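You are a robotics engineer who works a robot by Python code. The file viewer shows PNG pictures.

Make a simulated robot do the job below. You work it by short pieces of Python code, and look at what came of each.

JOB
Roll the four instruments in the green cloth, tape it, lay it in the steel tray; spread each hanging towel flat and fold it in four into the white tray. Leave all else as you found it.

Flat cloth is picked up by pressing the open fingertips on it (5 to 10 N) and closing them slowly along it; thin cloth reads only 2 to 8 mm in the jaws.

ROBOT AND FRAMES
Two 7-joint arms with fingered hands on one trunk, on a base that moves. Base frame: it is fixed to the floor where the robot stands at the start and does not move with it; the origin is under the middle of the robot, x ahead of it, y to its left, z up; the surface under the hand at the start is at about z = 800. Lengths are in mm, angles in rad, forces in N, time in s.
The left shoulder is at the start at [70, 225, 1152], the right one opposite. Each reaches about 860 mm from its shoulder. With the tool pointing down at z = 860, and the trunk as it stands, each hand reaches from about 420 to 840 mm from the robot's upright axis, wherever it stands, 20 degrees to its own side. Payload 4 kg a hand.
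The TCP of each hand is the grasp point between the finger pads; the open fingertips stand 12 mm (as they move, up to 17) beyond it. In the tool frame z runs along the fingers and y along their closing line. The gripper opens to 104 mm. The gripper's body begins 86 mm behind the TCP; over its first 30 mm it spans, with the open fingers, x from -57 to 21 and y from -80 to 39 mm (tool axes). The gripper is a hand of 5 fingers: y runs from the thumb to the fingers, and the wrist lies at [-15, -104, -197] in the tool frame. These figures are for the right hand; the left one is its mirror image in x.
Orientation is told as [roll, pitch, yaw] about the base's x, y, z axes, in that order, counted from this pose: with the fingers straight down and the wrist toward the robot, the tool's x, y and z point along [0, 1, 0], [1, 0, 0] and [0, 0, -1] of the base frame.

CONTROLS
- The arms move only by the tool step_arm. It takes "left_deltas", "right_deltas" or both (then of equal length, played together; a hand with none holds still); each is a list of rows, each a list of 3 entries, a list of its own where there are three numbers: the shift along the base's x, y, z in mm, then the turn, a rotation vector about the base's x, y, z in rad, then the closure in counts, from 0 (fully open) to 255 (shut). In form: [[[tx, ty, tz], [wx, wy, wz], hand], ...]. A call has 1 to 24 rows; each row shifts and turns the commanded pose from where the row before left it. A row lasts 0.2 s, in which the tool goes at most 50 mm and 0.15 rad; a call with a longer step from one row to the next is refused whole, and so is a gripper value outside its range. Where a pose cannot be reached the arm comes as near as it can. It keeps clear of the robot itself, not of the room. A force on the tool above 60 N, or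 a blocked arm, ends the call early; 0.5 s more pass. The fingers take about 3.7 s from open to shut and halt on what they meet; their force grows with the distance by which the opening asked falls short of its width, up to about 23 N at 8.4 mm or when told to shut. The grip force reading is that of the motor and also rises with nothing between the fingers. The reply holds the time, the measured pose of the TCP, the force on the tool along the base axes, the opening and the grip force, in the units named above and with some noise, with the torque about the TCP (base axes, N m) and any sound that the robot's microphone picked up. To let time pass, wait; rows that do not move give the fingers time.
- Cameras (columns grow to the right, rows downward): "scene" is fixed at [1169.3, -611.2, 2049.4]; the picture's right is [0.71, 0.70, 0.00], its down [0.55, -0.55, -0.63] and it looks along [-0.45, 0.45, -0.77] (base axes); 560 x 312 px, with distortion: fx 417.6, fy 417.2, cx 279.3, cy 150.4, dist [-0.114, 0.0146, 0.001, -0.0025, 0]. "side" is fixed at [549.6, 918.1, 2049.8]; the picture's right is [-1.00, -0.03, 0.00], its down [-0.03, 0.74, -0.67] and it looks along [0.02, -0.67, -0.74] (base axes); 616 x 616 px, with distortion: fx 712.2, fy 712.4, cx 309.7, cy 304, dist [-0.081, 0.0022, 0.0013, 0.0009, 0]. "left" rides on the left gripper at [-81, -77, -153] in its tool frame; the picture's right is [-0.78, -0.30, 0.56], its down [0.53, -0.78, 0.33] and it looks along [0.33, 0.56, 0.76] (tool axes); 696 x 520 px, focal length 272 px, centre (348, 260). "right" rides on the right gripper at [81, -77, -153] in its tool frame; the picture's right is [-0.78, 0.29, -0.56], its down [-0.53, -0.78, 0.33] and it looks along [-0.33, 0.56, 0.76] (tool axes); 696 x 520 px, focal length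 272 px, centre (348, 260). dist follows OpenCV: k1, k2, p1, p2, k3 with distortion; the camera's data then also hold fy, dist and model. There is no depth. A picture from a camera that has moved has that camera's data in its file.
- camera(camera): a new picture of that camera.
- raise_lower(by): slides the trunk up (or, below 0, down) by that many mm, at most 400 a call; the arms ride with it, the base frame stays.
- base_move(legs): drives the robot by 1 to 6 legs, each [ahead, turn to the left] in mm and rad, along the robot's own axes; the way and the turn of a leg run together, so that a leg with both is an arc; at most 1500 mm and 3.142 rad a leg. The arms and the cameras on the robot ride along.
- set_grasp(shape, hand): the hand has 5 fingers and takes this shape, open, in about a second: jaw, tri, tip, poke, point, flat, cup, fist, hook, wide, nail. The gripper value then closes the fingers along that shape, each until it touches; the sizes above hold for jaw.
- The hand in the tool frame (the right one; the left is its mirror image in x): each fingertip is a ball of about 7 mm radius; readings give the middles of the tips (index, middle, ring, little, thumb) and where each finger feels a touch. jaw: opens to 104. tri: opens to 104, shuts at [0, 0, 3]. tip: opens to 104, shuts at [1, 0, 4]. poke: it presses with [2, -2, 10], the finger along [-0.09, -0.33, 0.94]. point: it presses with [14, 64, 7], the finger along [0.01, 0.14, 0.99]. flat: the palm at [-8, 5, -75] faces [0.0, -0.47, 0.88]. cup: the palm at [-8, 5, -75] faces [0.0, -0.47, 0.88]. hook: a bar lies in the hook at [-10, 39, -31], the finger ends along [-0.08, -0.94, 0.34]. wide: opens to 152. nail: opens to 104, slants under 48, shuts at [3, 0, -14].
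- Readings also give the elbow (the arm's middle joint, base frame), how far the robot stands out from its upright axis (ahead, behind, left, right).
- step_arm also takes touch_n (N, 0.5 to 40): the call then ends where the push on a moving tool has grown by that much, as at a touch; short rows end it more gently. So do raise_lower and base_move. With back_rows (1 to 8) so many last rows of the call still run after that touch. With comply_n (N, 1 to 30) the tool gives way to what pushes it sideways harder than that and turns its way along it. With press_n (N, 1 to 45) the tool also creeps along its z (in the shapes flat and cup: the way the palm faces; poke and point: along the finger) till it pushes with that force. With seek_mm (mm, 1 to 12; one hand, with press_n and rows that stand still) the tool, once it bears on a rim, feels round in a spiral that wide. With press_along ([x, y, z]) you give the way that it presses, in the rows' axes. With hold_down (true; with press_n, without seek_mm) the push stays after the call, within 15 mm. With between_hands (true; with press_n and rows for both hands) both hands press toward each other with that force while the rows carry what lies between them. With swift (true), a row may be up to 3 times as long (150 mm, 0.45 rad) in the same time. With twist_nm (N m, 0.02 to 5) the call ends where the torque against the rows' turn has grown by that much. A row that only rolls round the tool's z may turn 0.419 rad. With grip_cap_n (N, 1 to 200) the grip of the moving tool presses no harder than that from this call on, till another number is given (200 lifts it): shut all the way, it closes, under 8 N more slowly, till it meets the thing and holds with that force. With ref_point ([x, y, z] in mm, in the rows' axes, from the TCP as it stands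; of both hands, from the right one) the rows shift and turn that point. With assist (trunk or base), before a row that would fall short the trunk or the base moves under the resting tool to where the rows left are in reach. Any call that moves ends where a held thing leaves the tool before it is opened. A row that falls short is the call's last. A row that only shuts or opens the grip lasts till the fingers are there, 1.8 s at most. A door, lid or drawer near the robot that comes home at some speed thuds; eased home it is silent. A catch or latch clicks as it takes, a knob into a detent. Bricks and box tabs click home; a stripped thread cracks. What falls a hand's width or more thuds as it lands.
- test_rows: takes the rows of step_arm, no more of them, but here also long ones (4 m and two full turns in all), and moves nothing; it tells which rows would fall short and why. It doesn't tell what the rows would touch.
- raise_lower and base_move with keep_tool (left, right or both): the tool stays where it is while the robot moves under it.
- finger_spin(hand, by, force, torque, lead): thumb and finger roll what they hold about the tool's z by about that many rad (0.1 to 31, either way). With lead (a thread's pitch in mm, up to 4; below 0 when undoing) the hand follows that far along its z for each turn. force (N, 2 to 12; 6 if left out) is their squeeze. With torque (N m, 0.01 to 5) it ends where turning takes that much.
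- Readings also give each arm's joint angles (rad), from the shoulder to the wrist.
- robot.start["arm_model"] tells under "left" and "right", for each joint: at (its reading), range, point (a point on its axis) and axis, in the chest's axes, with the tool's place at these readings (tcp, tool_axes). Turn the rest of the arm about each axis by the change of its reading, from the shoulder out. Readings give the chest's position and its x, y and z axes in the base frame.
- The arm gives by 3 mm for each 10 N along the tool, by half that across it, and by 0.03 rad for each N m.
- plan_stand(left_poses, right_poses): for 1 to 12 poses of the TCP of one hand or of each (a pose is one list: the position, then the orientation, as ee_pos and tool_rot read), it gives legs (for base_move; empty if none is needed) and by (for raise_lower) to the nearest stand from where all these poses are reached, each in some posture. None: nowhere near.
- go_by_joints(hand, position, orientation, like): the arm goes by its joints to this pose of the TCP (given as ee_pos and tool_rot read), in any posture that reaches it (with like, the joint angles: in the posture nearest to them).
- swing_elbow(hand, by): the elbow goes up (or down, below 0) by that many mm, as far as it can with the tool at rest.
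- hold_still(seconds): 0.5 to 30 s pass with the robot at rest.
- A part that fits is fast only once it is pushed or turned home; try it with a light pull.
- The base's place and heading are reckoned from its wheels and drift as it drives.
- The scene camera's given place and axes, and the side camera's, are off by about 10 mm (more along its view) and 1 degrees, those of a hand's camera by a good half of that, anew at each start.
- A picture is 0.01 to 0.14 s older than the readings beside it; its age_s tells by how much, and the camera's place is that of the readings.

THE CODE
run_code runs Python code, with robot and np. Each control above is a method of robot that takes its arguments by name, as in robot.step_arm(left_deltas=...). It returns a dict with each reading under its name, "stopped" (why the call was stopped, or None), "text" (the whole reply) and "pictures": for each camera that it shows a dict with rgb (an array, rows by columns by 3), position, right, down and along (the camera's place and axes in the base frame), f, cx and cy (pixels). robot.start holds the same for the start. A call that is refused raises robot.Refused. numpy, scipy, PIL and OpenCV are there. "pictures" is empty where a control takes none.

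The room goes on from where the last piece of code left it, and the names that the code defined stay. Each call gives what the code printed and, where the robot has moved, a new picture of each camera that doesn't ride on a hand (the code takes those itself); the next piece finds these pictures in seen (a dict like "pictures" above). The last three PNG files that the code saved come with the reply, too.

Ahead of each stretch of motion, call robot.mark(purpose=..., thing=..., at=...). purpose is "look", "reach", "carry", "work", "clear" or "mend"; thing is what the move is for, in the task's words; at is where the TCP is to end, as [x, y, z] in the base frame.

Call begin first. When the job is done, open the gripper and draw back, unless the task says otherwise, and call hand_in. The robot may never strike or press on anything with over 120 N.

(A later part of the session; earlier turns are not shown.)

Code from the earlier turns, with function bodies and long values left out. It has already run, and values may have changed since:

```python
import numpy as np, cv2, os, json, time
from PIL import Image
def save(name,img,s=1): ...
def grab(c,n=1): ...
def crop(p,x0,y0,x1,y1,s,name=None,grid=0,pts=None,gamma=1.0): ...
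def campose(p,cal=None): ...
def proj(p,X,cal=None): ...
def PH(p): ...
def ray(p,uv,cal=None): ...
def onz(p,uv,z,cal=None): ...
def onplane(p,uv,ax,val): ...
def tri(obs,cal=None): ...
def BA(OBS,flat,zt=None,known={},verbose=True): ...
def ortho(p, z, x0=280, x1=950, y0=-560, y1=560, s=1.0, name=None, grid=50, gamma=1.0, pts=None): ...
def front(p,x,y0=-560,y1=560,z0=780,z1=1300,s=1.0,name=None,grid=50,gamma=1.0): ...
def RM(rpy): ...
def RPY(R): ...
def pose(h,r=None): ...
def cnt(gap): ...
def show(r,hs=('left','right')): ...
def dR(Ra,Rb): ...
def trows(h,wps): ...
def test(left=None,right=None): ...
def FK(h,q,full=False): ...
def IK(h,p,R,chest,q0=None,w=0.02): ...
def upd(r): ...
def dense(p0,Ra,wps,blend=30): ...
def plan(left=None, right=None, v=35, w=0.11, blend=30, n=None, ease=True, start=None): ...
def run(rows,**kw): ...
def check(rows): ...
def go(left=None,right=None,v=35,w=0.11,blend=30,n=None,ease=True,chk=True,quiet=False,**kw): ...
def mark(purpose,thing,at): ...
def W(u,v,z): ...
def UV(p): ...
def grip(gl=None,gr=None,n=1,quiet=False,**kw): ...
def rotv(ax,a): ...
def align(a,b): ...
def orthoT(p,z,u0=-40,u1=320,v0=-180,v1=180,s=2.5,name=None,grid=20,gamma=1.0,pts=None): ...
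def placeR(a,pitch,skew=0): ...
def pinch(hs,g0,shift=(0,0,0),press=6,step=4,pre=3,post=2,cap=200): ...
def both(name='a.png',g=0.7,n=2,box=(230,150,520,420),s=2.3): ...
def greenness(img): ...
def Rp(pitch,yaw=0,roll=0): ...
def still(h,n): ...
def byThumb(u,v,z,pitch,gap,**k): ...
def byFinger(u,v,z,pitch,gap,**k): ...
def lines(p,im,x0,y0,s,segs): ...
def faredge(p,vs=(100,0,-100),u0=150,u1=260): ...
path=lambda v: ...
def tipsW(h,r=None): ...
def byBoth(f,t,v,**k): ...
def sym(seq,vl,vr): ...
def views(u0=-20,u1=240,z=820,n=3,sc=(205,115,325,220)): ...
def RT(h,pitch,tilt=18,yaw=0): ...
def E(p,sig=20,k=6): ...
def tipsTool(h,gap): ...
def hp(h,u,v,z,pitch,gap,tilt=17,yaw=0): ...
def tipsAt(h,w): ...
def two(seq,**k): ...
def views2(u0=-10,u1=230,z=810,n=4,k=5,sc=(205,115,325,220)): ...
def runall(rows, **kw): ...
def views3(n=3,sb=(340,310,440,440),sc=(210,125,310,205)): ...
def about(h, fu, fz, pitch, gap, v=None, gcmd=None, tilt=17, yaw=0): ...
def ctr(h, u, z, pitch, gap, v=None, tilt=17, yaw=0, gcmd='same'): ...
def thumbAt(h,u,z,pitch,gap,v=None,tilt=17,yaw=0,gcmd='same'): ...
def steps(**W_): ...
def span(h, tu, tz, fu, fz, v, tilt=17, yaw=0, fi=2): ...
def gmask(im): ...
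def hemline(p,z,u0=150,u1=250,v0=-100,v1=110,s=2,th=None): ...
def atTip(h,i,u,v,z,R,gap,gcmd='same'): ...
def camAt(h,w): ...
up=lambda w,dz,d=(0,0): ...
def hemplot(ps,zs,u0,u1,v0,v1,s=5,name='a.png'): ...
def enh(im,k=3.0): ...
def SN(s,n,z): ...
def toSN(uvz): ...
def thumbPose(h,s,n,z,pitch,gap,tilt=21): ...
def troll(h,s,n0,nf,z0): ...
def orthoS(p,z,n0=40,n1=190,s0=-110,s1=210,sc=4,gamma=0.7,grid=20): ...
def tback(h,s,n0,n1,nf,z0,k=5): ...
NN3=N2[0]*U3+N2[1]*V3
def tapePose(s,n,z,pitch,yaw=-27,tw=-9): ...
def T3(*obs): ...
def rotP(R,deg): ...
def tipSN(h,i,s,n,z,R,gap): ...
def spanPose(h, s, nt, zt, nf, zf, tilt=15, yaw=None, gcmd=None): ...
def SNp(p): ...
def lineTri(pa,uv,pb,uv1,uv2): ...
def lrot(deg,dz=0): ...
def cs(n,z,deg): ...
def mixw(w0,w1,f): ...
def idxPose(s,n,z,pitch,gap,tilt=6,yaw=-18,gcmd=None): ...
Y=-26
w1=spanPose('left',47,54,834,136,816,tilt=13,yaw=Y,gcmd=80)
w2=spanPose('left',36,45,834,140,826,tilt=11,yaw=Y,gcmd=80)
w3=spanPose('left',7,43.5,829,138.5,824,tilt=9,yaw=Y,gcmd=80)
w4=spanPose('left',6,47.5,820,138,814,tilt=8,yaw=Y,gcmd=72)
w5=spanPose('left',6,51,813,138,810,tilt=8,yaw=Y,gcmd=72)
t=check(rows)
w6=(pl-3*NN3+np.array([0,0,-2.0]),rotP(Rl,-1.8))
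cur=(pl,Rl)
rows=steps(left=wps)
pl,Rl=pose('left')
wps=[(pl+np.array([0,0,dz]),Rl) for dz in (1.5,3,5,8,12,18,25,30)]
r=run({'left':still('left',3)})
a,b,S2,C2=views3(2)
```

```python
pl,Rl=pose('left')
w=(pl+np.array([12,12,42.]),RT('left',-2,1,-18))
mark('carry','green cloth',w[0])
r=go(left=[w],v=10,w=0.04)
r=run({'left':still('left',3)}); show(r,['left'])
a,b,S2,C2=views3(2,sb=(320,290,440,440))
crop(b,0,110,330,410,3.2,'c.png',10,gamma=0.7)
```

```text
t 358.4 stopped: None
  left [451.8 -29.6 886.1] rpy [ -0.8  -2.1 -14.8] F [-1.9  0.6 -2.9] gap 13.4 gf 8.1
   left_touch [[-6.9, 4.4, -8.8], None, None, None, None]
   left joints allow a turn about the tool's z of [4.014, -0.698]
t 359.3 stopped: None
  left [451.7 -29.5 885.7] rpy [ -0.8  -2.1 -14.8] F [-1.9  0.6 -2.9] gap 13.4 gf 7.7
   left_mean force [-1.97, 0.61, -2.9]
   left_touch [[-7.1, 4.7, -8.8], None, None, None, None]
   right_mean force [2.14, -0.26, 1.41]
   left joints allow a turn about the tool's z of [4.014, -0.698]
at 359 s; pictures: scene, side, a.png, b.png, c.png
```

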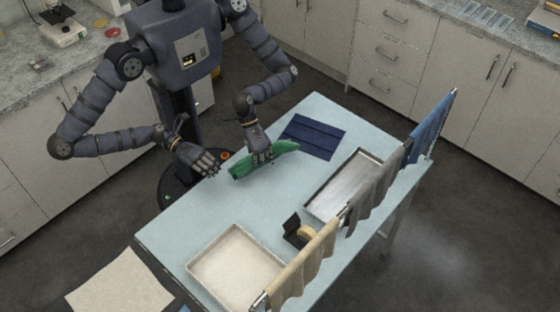

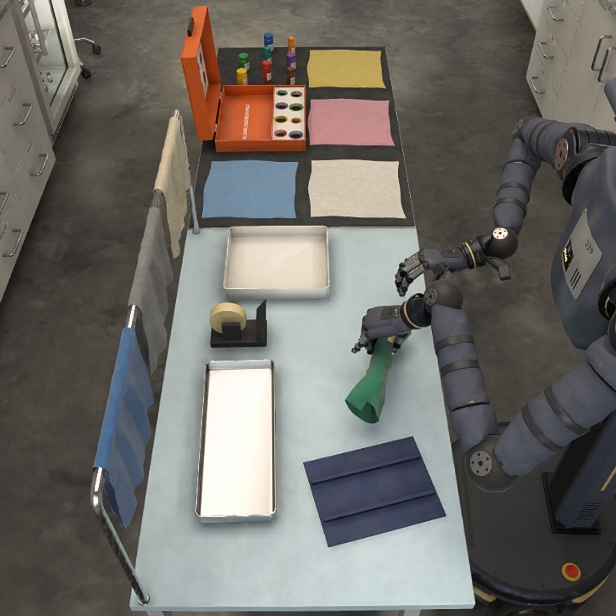

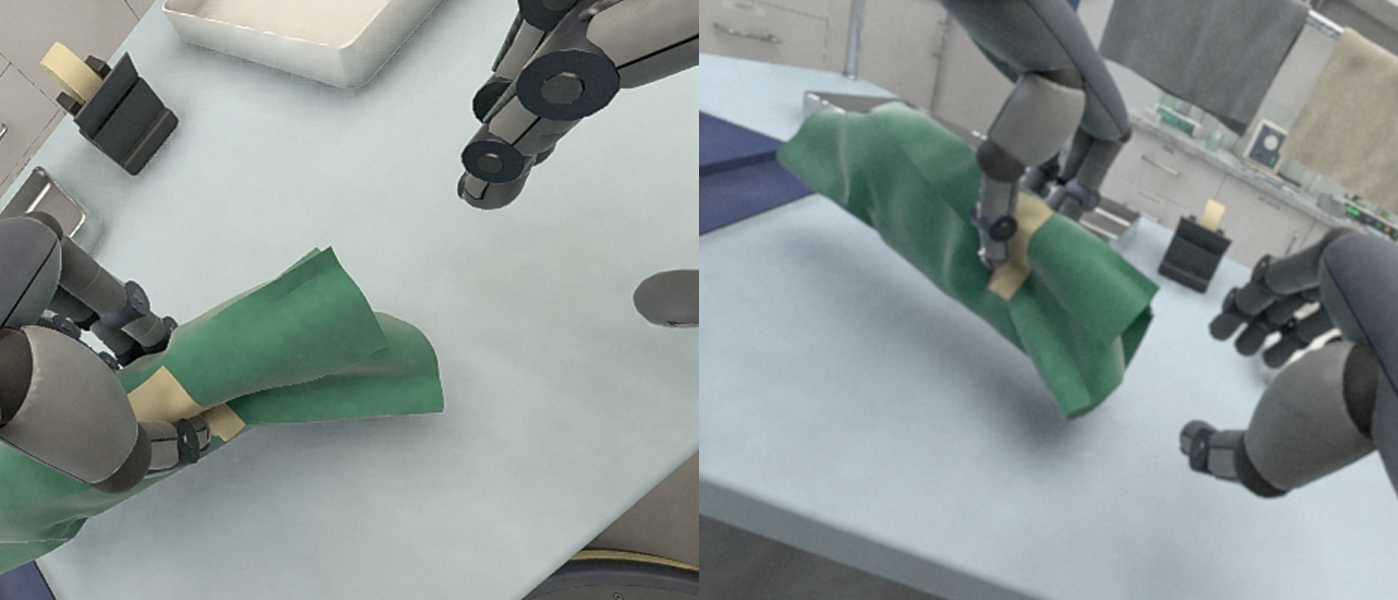

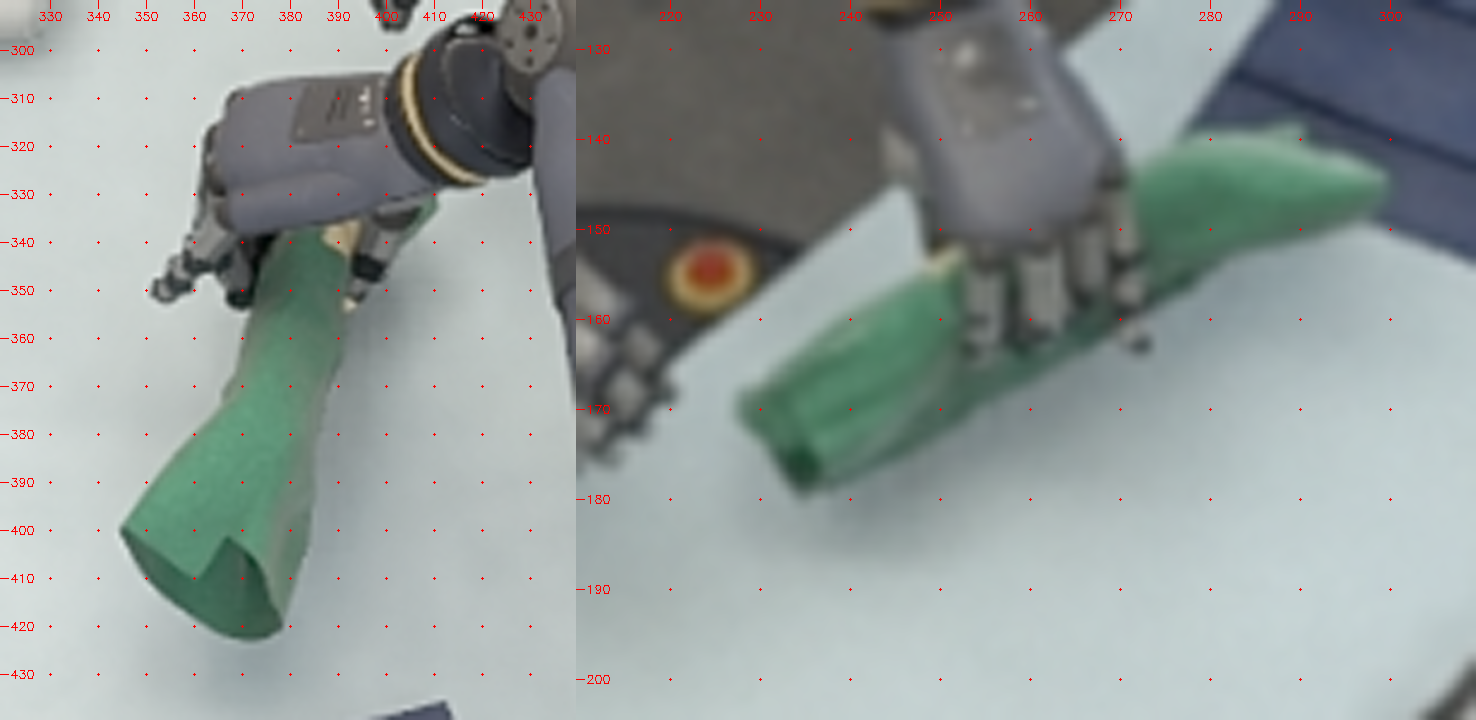

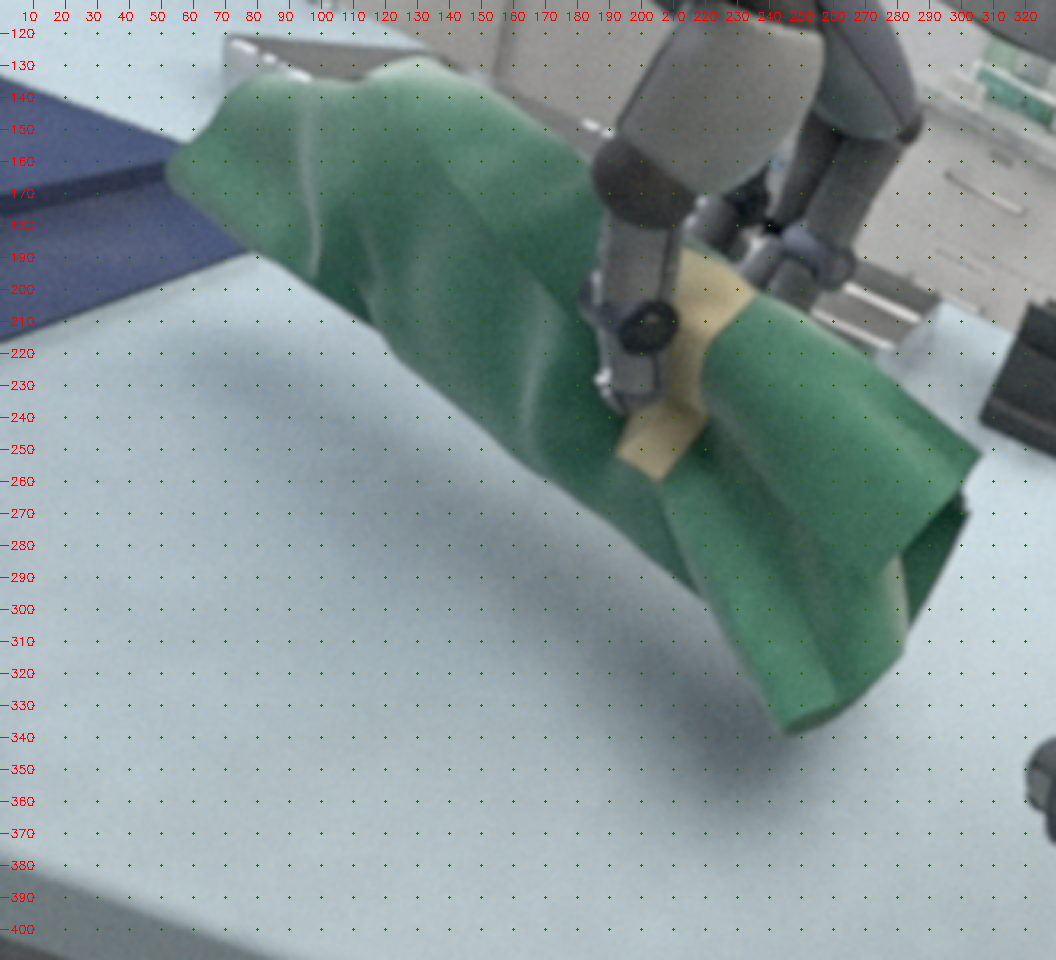

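```python
print('Rend bottom',UV(T3((a,(230+443/1.5,60+411/1.5)),(b,(246,338)))), tri([(a,(230+443/1.5,60+411/1.5)),(b,(246,338))])[1])
print('Lend', UV(T3((S2,(378,420)),(b,(52,165)))), tri([(S2,(378,420)),(b,(52,165))])[1])
print('Lend front', UV(T3((S2,(344.5,400)),(C2,(299.5,144.5)))))
print('Rend top', UV(T3((a,(230+331/1.5,60+247/1.5)),(b,(305.5,251)))))
print('tcp',UV(pose('left')[0]))
S3=grab('side',4); C3=grab('scene',6)
i1=orthoT(S3,825,270,520,-100,400,2,None,50); i2=orthoT(C3,825,270,520,-100,400,2,None,50)
Image.fromarray(np.vstack([i1,i2])).save('a.png')
```

```text
Rend bottom [ 16.6 -93.6 844.8] [ 0.3 -0.6 -0.8 -0.2]
Lend [108.7 144.5 858.8] [ 0.7  0.6  0.3 -0.1]
Lend front [176.3 125.7 903.9]
Rend top [  63.7 -106.7  910.6]
tcp [ 97.2 -25.4 885.7]
at 359 s; pictures: a.png
```

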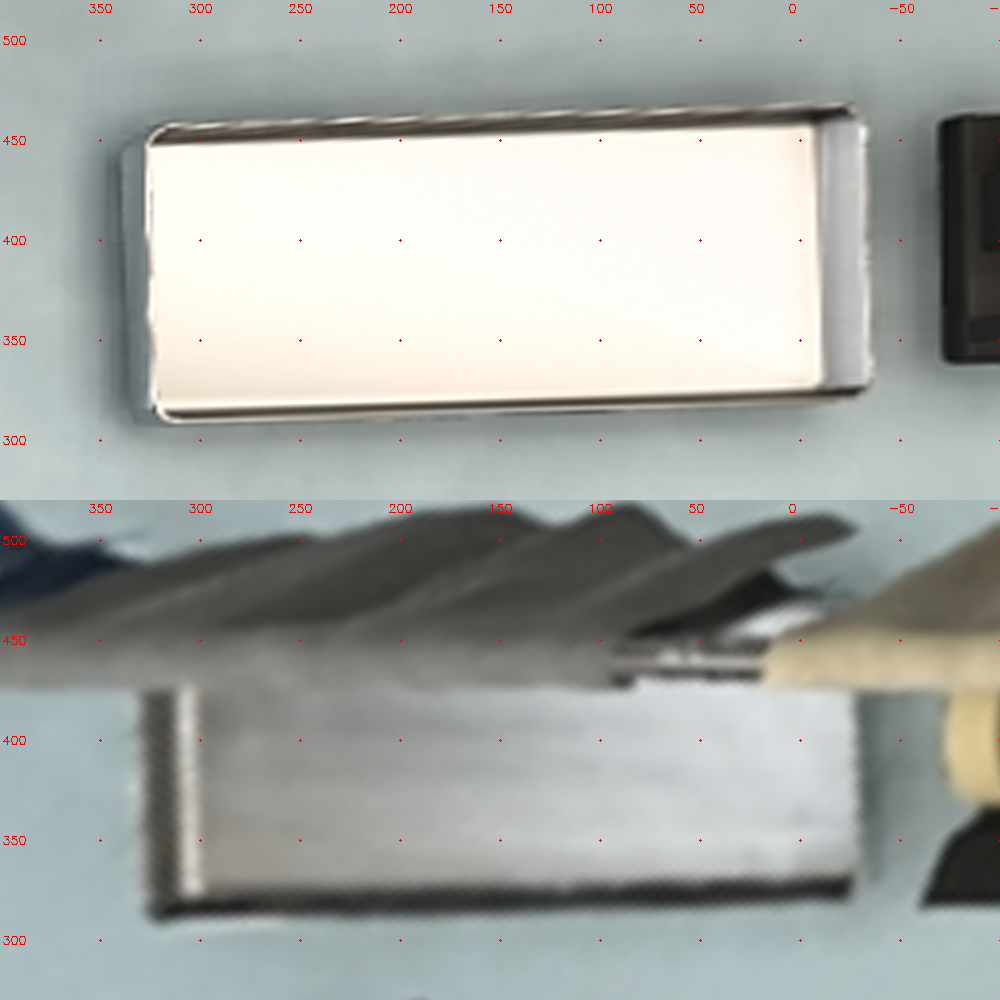

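```python
Rt=RT('left',-4,3,5)
wA=(W(200,35,905),RT('left',-3,3,-8)); wB=(W(398,110,900),Rt); wC=(W(398,110,831),Rt)
rows,ps=plan(left=[wA,wB,wC],v=28,w=0.06,blend=25)
t=check(rows); print(t[:400],len(rows['left'])); assert 'every row' in t
mark('carry','green cloth',wC[0])
r=run(rows); show(r,['left'])
a=grab('left',3); S2=grab('side',4); C2=grab('scene',5)
crop(a,150,100,696,520,2,'a.png',20,gamma=0.8); crop(S2,180,340,330,540,4.5,'b.png',10)
```

```text
every row is in reach
left fingertips at the last pose, as now bent (base frame): [[751.0, 117.0, 827.0], [744.0, 132.0, 828.0], [742.0, 150.0, 829.0], [781.0, 171.0, 844.0], [716.0, 119.0, 826.0]] 16
t 363.0 stopped: None
  left [744.7 122.1 831. ] rpy [-3.1 -4.1  7.9] F [-1.6 -0.2 -0.6] gap 13.2 gf 8.1
   left_touch [[-7.7, 4.1, -8.9], None, None, None, None]
   left joints allow a turn about the tool's z of [0.873, -0.698]
at 363 s; pictures: scene, side, a.png, b.png
```

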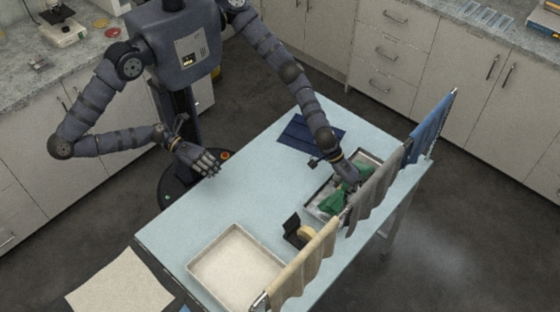

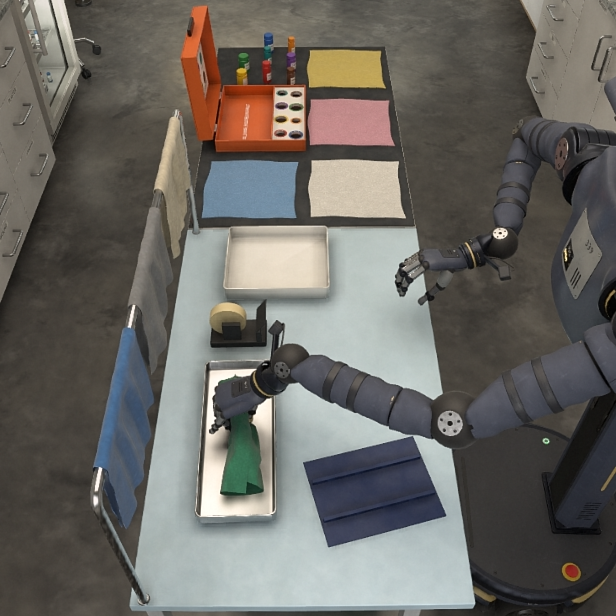

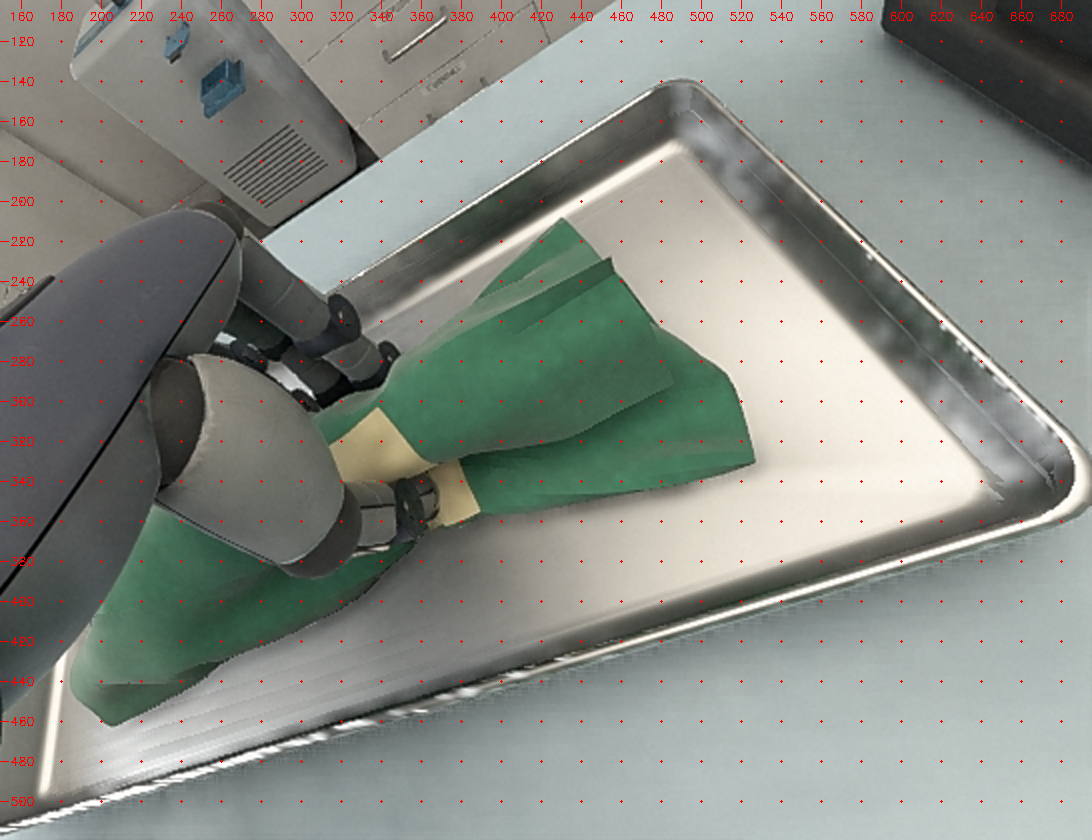

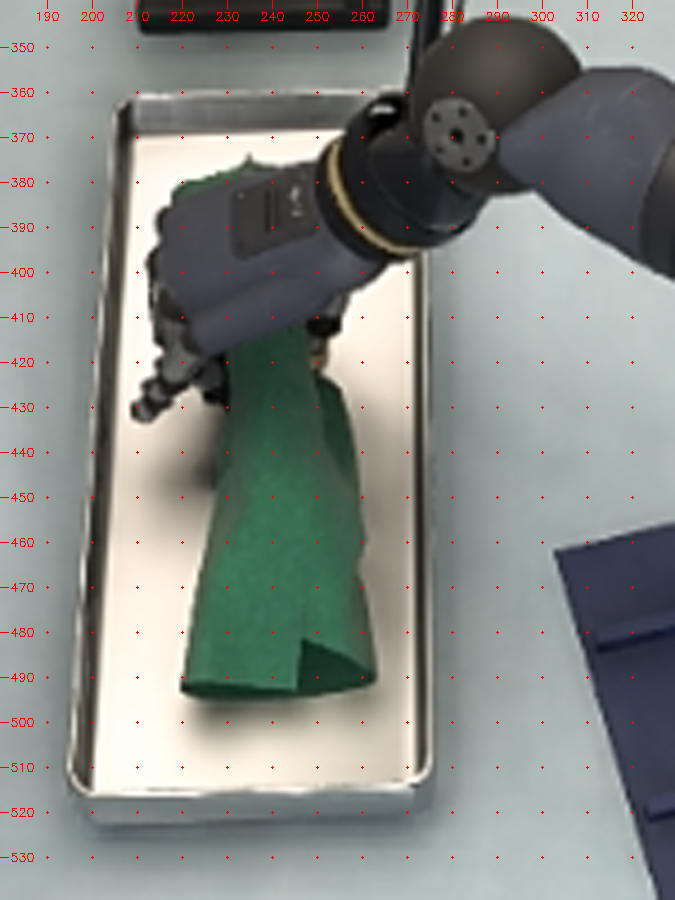

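```python
pl,Rl=pose('left')
up1=(pl+np.array([0,0,60.]),Rl,64); up2=(W(330,95,935),RT('left',-25,15,-5),64)
mark('clear','green cloth',up2[0])
r=run({'left':[[[0,0,0],[0,0,0],cnt(62)]]}); show(r,['left'])
r=go(left=[up1,up2],v=25,blend=20)
a=grab('left',3); S2=grab('side',4); C2=grab('scene',5)
crop(a,150,100,696,520,2,'a.png',20,gamma=0.8); crop(S2,180,340,330,540,4.5,'b.png',10)
```

```text
t 364.3 stopped: None
  left [745.  122.2 831.2] rpy [-3.1 -4.1  7.9] F [-1.4 -0.2  0.3] gap 62.8 gf 0.1
   left_mean force [-1.6, -0.09, 0.0]
   right_mean force [2.18, -0.32, 1.45]
   left joints allow a turn about the tool's z of [0.873, -0.698]
t 366.9 stopped: None
  left [677.3 103.2 934.7] rpy [-15.  -25.1  -1.8] F [-0.9  2.4 -0.1] gap 65.0 gf 0.2
   left joints allow a turn about the tool's z of [0.698, -3.142]
at 367 s; pictures: scene, side, a.png, b.png
```

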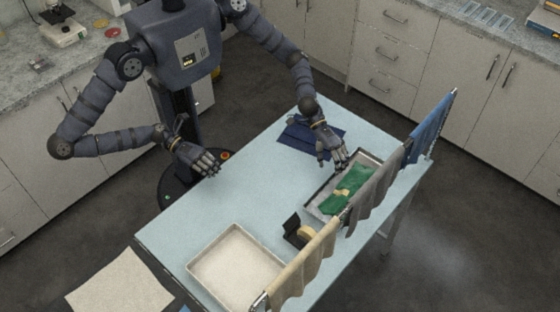

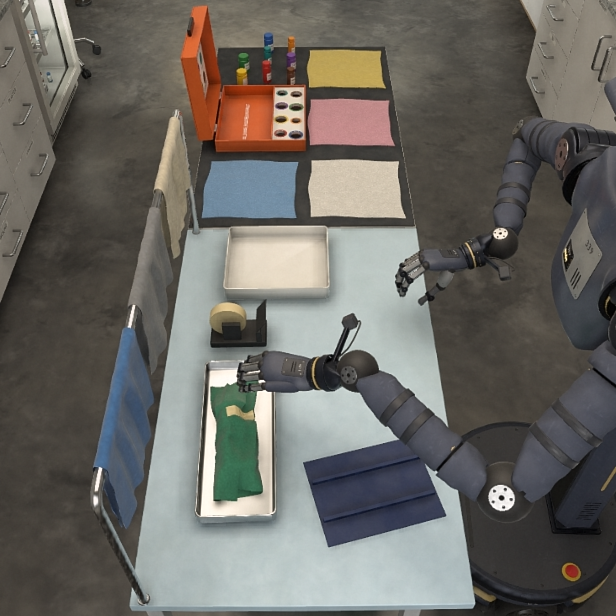

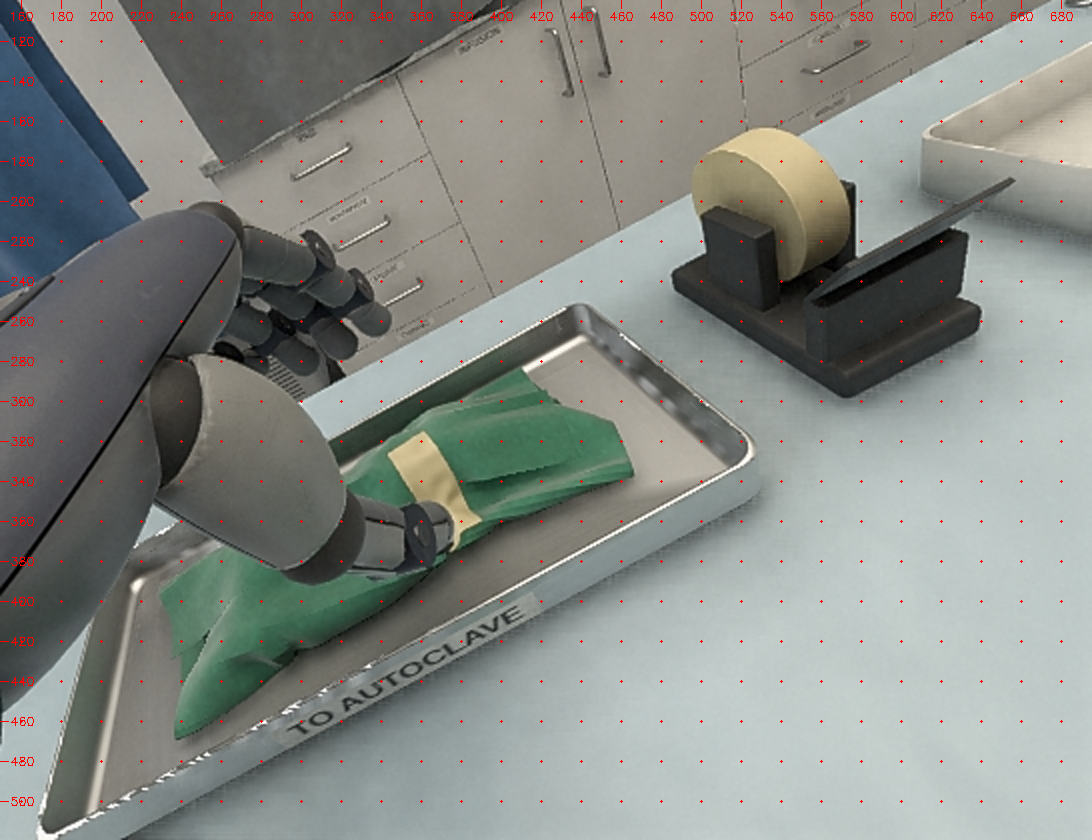

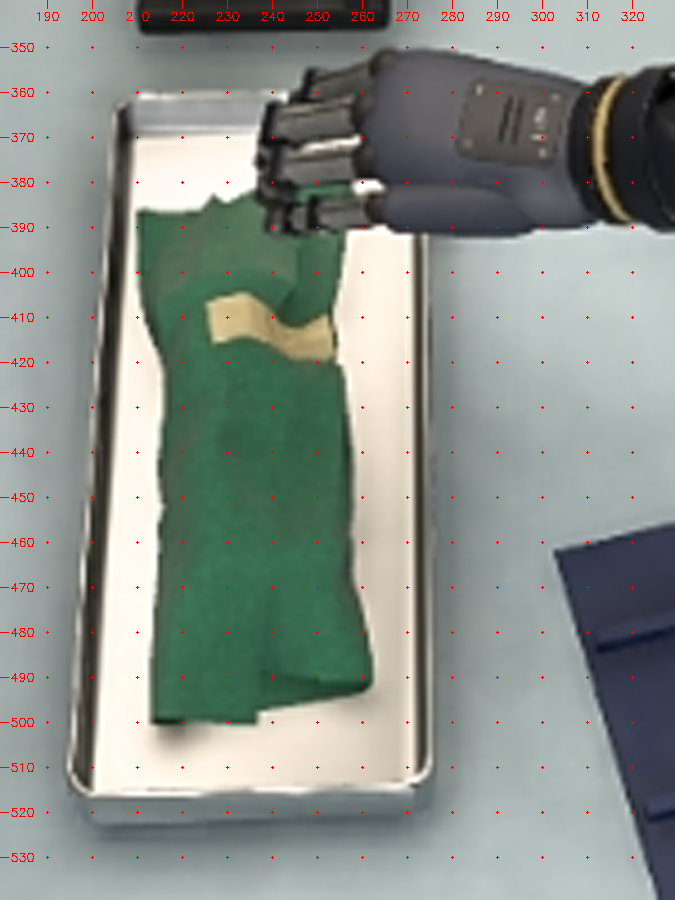

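```python
a=grab('left',5); b=grab('right',6); S2=grab('side',6); C2=grab('scene',8)
Image.fromarray(np.vstack([crop(a,0,0,696,300,2,None,20,gamma=0.8),crop(b,0,0,696,300,2,None,20,gamma=0.8)])).save('a.png')
crop(S2,80,95,215,545,2.4,'b.png',10,gamma=0.8)
crop(C2,235,75,475,312,4.5,'c.png',10,gamma=0.8)
```

```text
at 367 s; pictures: a.png, b.png, c.png
```

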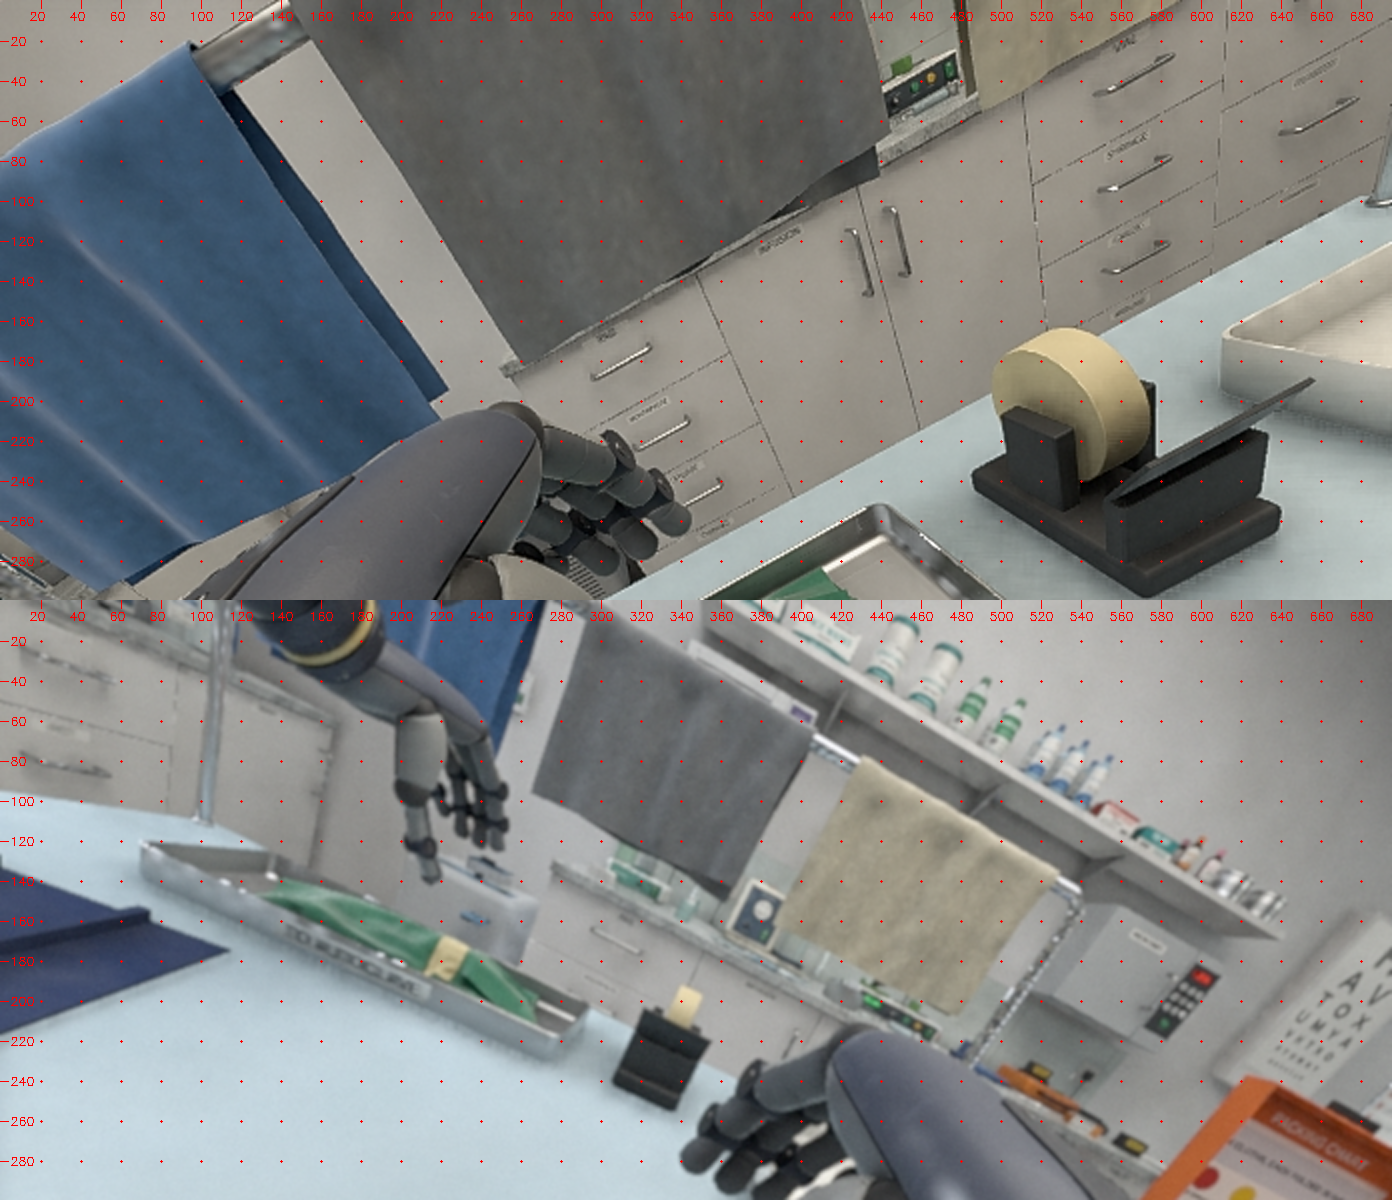

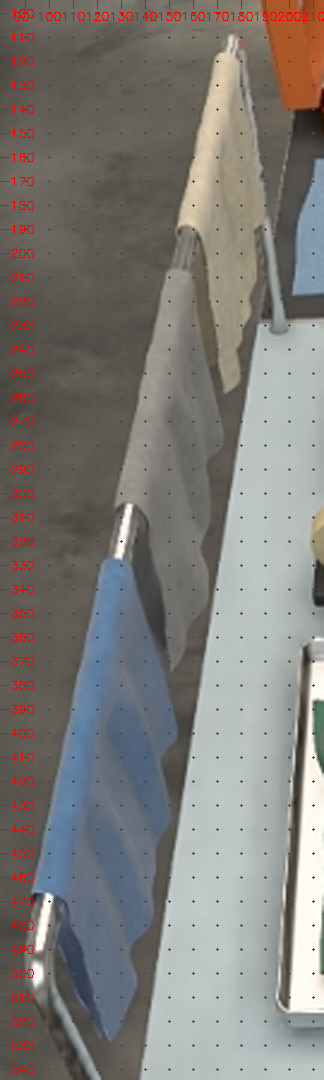

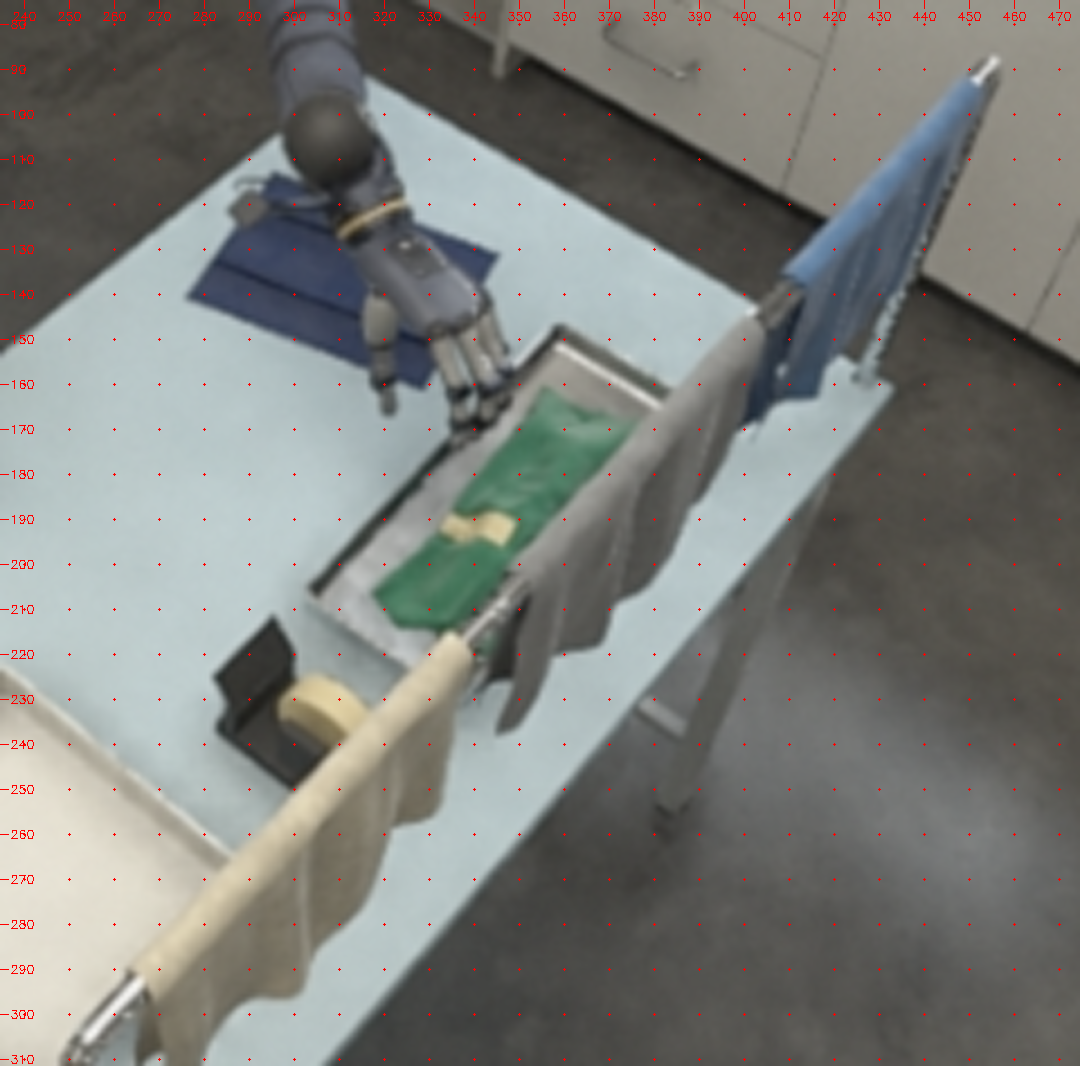

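```python
crop(S2,140,105,205,290,6,'a.png',10,gamma=0.8)
i1=crop(S2,110,260,185,420,6,None,10,gamma=0.8); i2=crop(S2,85,380,160,540,6,None,10,gamma=0.8)
Image.fromarray(np.hstack([i1,i2])).save('b.png')
crop(b,255,0,555,240,4.5,'c.png',10,gamma=0.9)
```

```text
at 367 s; pictures: a.png, b.png, c.png
```

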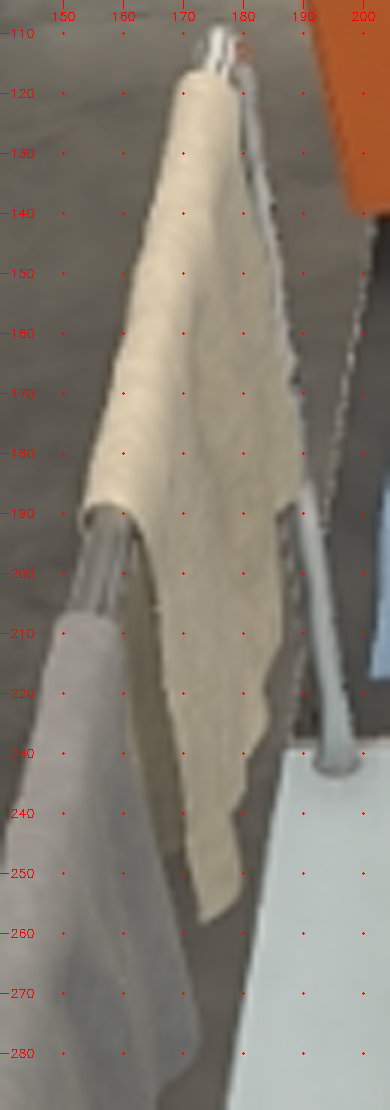

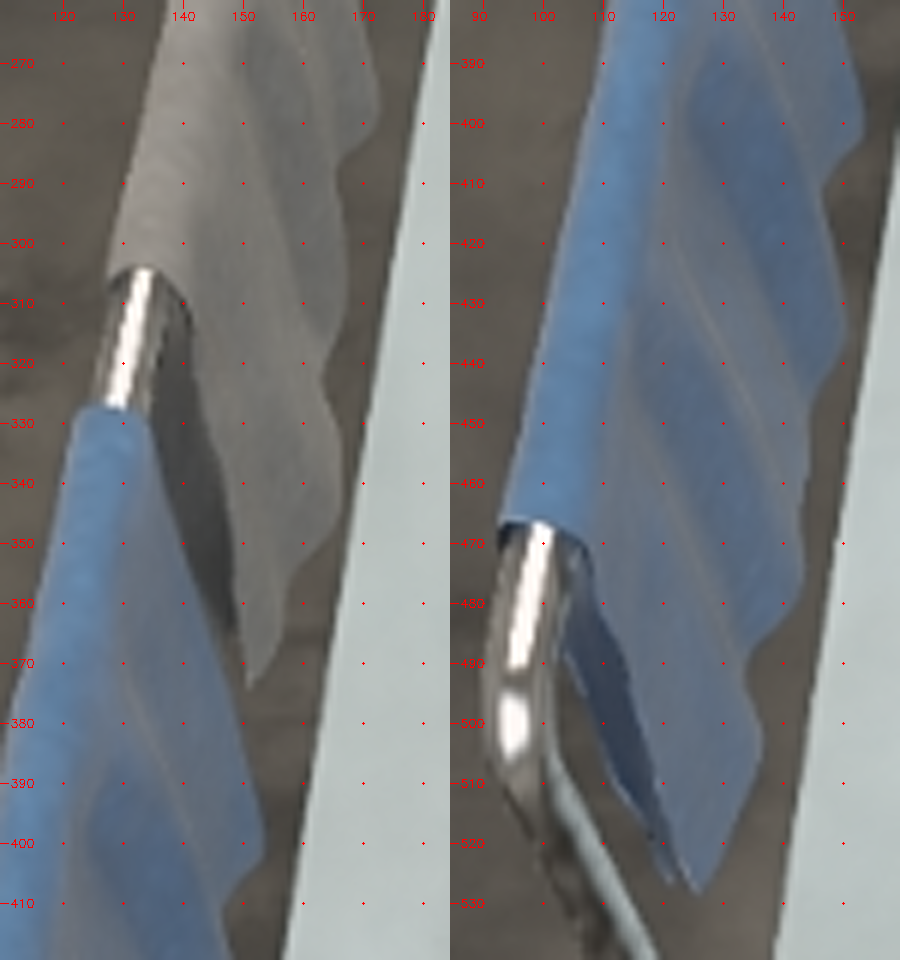

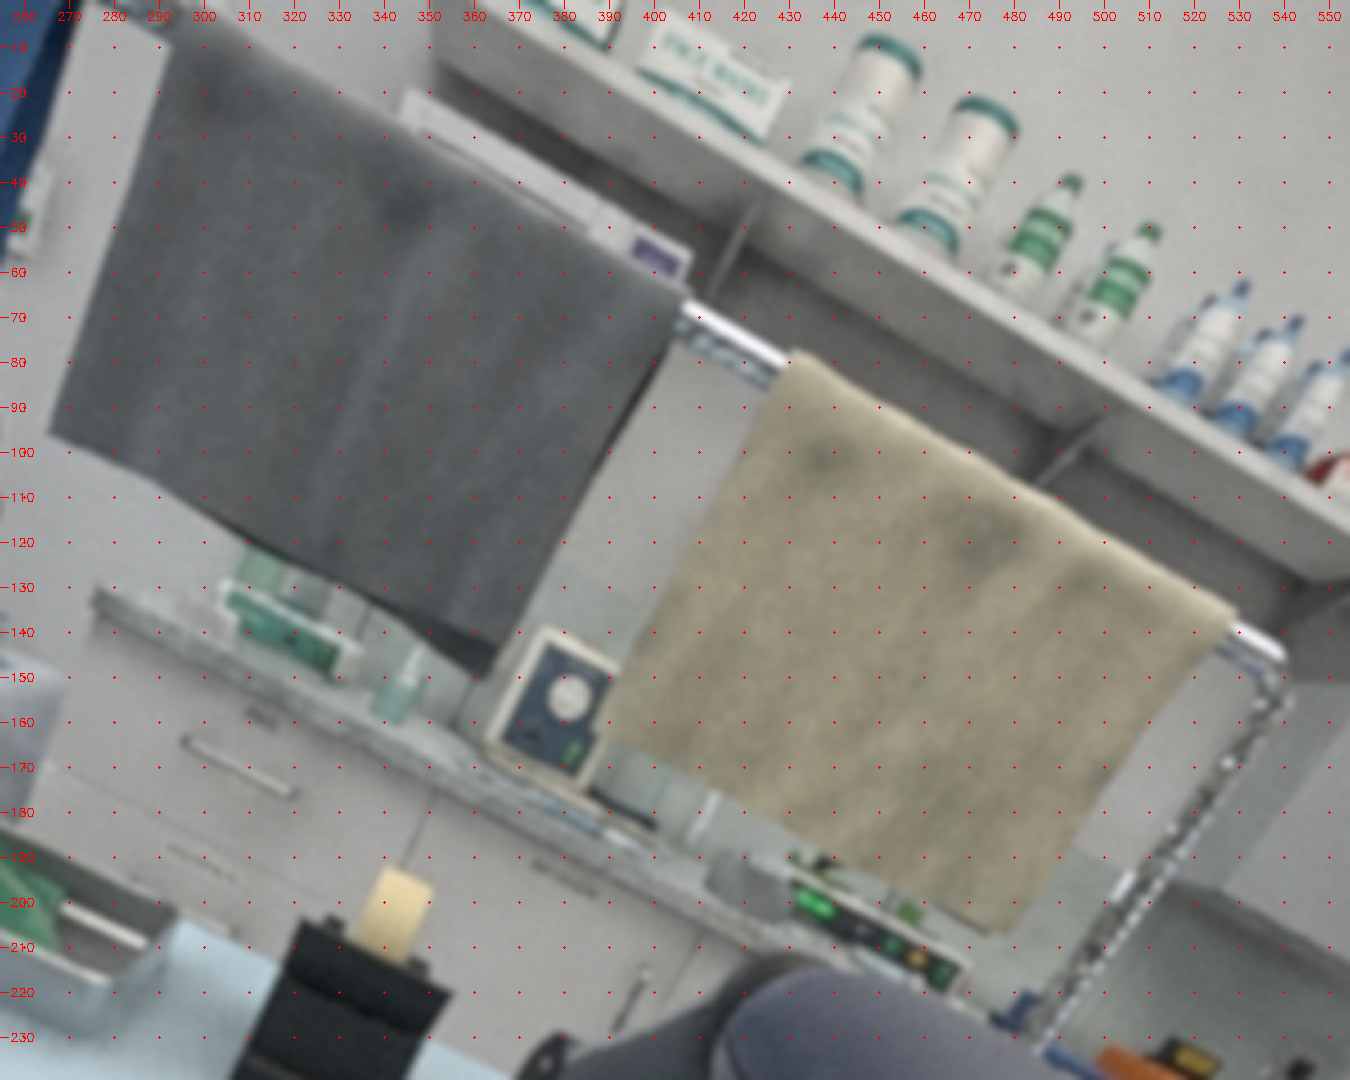

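```python
def TR(nm,*obs):
    q=tri(list(obs)); print(nm,UV(q[0]).round(1),np.round(q[1],1)); return UV(q[0])
TR('beige near L',(S2,(173,258.3)),(b,(386.3,162)),(a,(489.5,55.5)))
TR('beige near R',(S2,(190,187)),(b,(478.5,206)))
TR('beige topL',(S2,(157,188.5)),(b,(430.5,77)),(C2,(334.5,215.5)))
TR('beige topR',(S2,(175,116.5)),(b,(529.5,135)),(C2,(265,290.5)))
TR('beige far L',(S2,(167,247)),(C2,(332,255.5)))
TR('grey near L',(S2,(151,374)),(b,(265.3,96)),(a,(261,182)))
TR('grey near R',(b,(366.5,143.5)),(a,(444,68)))
TR('grey far R',(b,(362.5,150.5)),(a,(438.5,87.5)),(C2,(345,237.5)))
TR('grey topR',(b,(407,64)),(S2,(154,206.5)))
TR('blue near L',(S2,(126.3,529)),(C2,(424,153)))
TR('blue far R',(a,(223.5,194.5)),(C2,(408,163)))
TR('blue topR',(a,(95,21)),(S2,(128,327)),(C2,(409.5,135.5)))
print('blue topL',UV(onz(S2,(100,466),1189)))
for nm,p in (('side',S2),('scene',C2)):
    pass
i1=orthoT(S2,835,-80,560,-520,220,1.3,None,50); i2=orthoT(C2,835,-80,560,-520,220,1.3,None,50)
Image.fromarray(i1).save('a.png'); Image.fromarray(i2).save('b.png')
```

```text
beige near L [ 529.4 -173.6  997.3] [ 0.7 -0.4  0.4  0.7 -0.6 -0. ]
beige near R [ 517.2 -410.3 1005.6] [ 0.8 -2.6 -2.4  0.6]
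beige topL [ 533.5 -174.3 1184.7] [ 1.  -0.4  0.6  0.9  1.9 -0.6]
beige topR [ 532.4 -424.9 1184.4] [-0.4 -1.1 -0.7  0.9 -0.3 -0.9]
beige far L [ 547.3 -190.9 1011.4] [-1.7  0.5 -2.1 -0.8]
grey near L [533.9 131.2 998.9] [ 0.2  0.1  0.5  0.8 -0.6 -0.1]
grey near R [ 515.4 -111.7 1011.3] [-0.5  0.5 -0.1 -0.3]
grey far R [ 540.4 -112.4  992.8] [ 0.   1.5 -0.7 -0.5 -0.6 -0.4]
grey topR [ 533.3 -117.7 1184.9] [ 0.7 -0.2 -0.1  0.7]
blue near L [552.1 392.3 915.5] [ 1.9 -0.4  4.   1. ]
blue far R [ 550.9  186.9 1007.3] [-3.9 -0.2 -4.1  9.9]
blue topR [ 533.7  174.  1182.5] [ 0.2 -0.2  0.4  0.4  0.7  0. ]
blue topL [[ 531.5  425.9 1189. ]]
at 367 s; pictures: a.png, b.png
```

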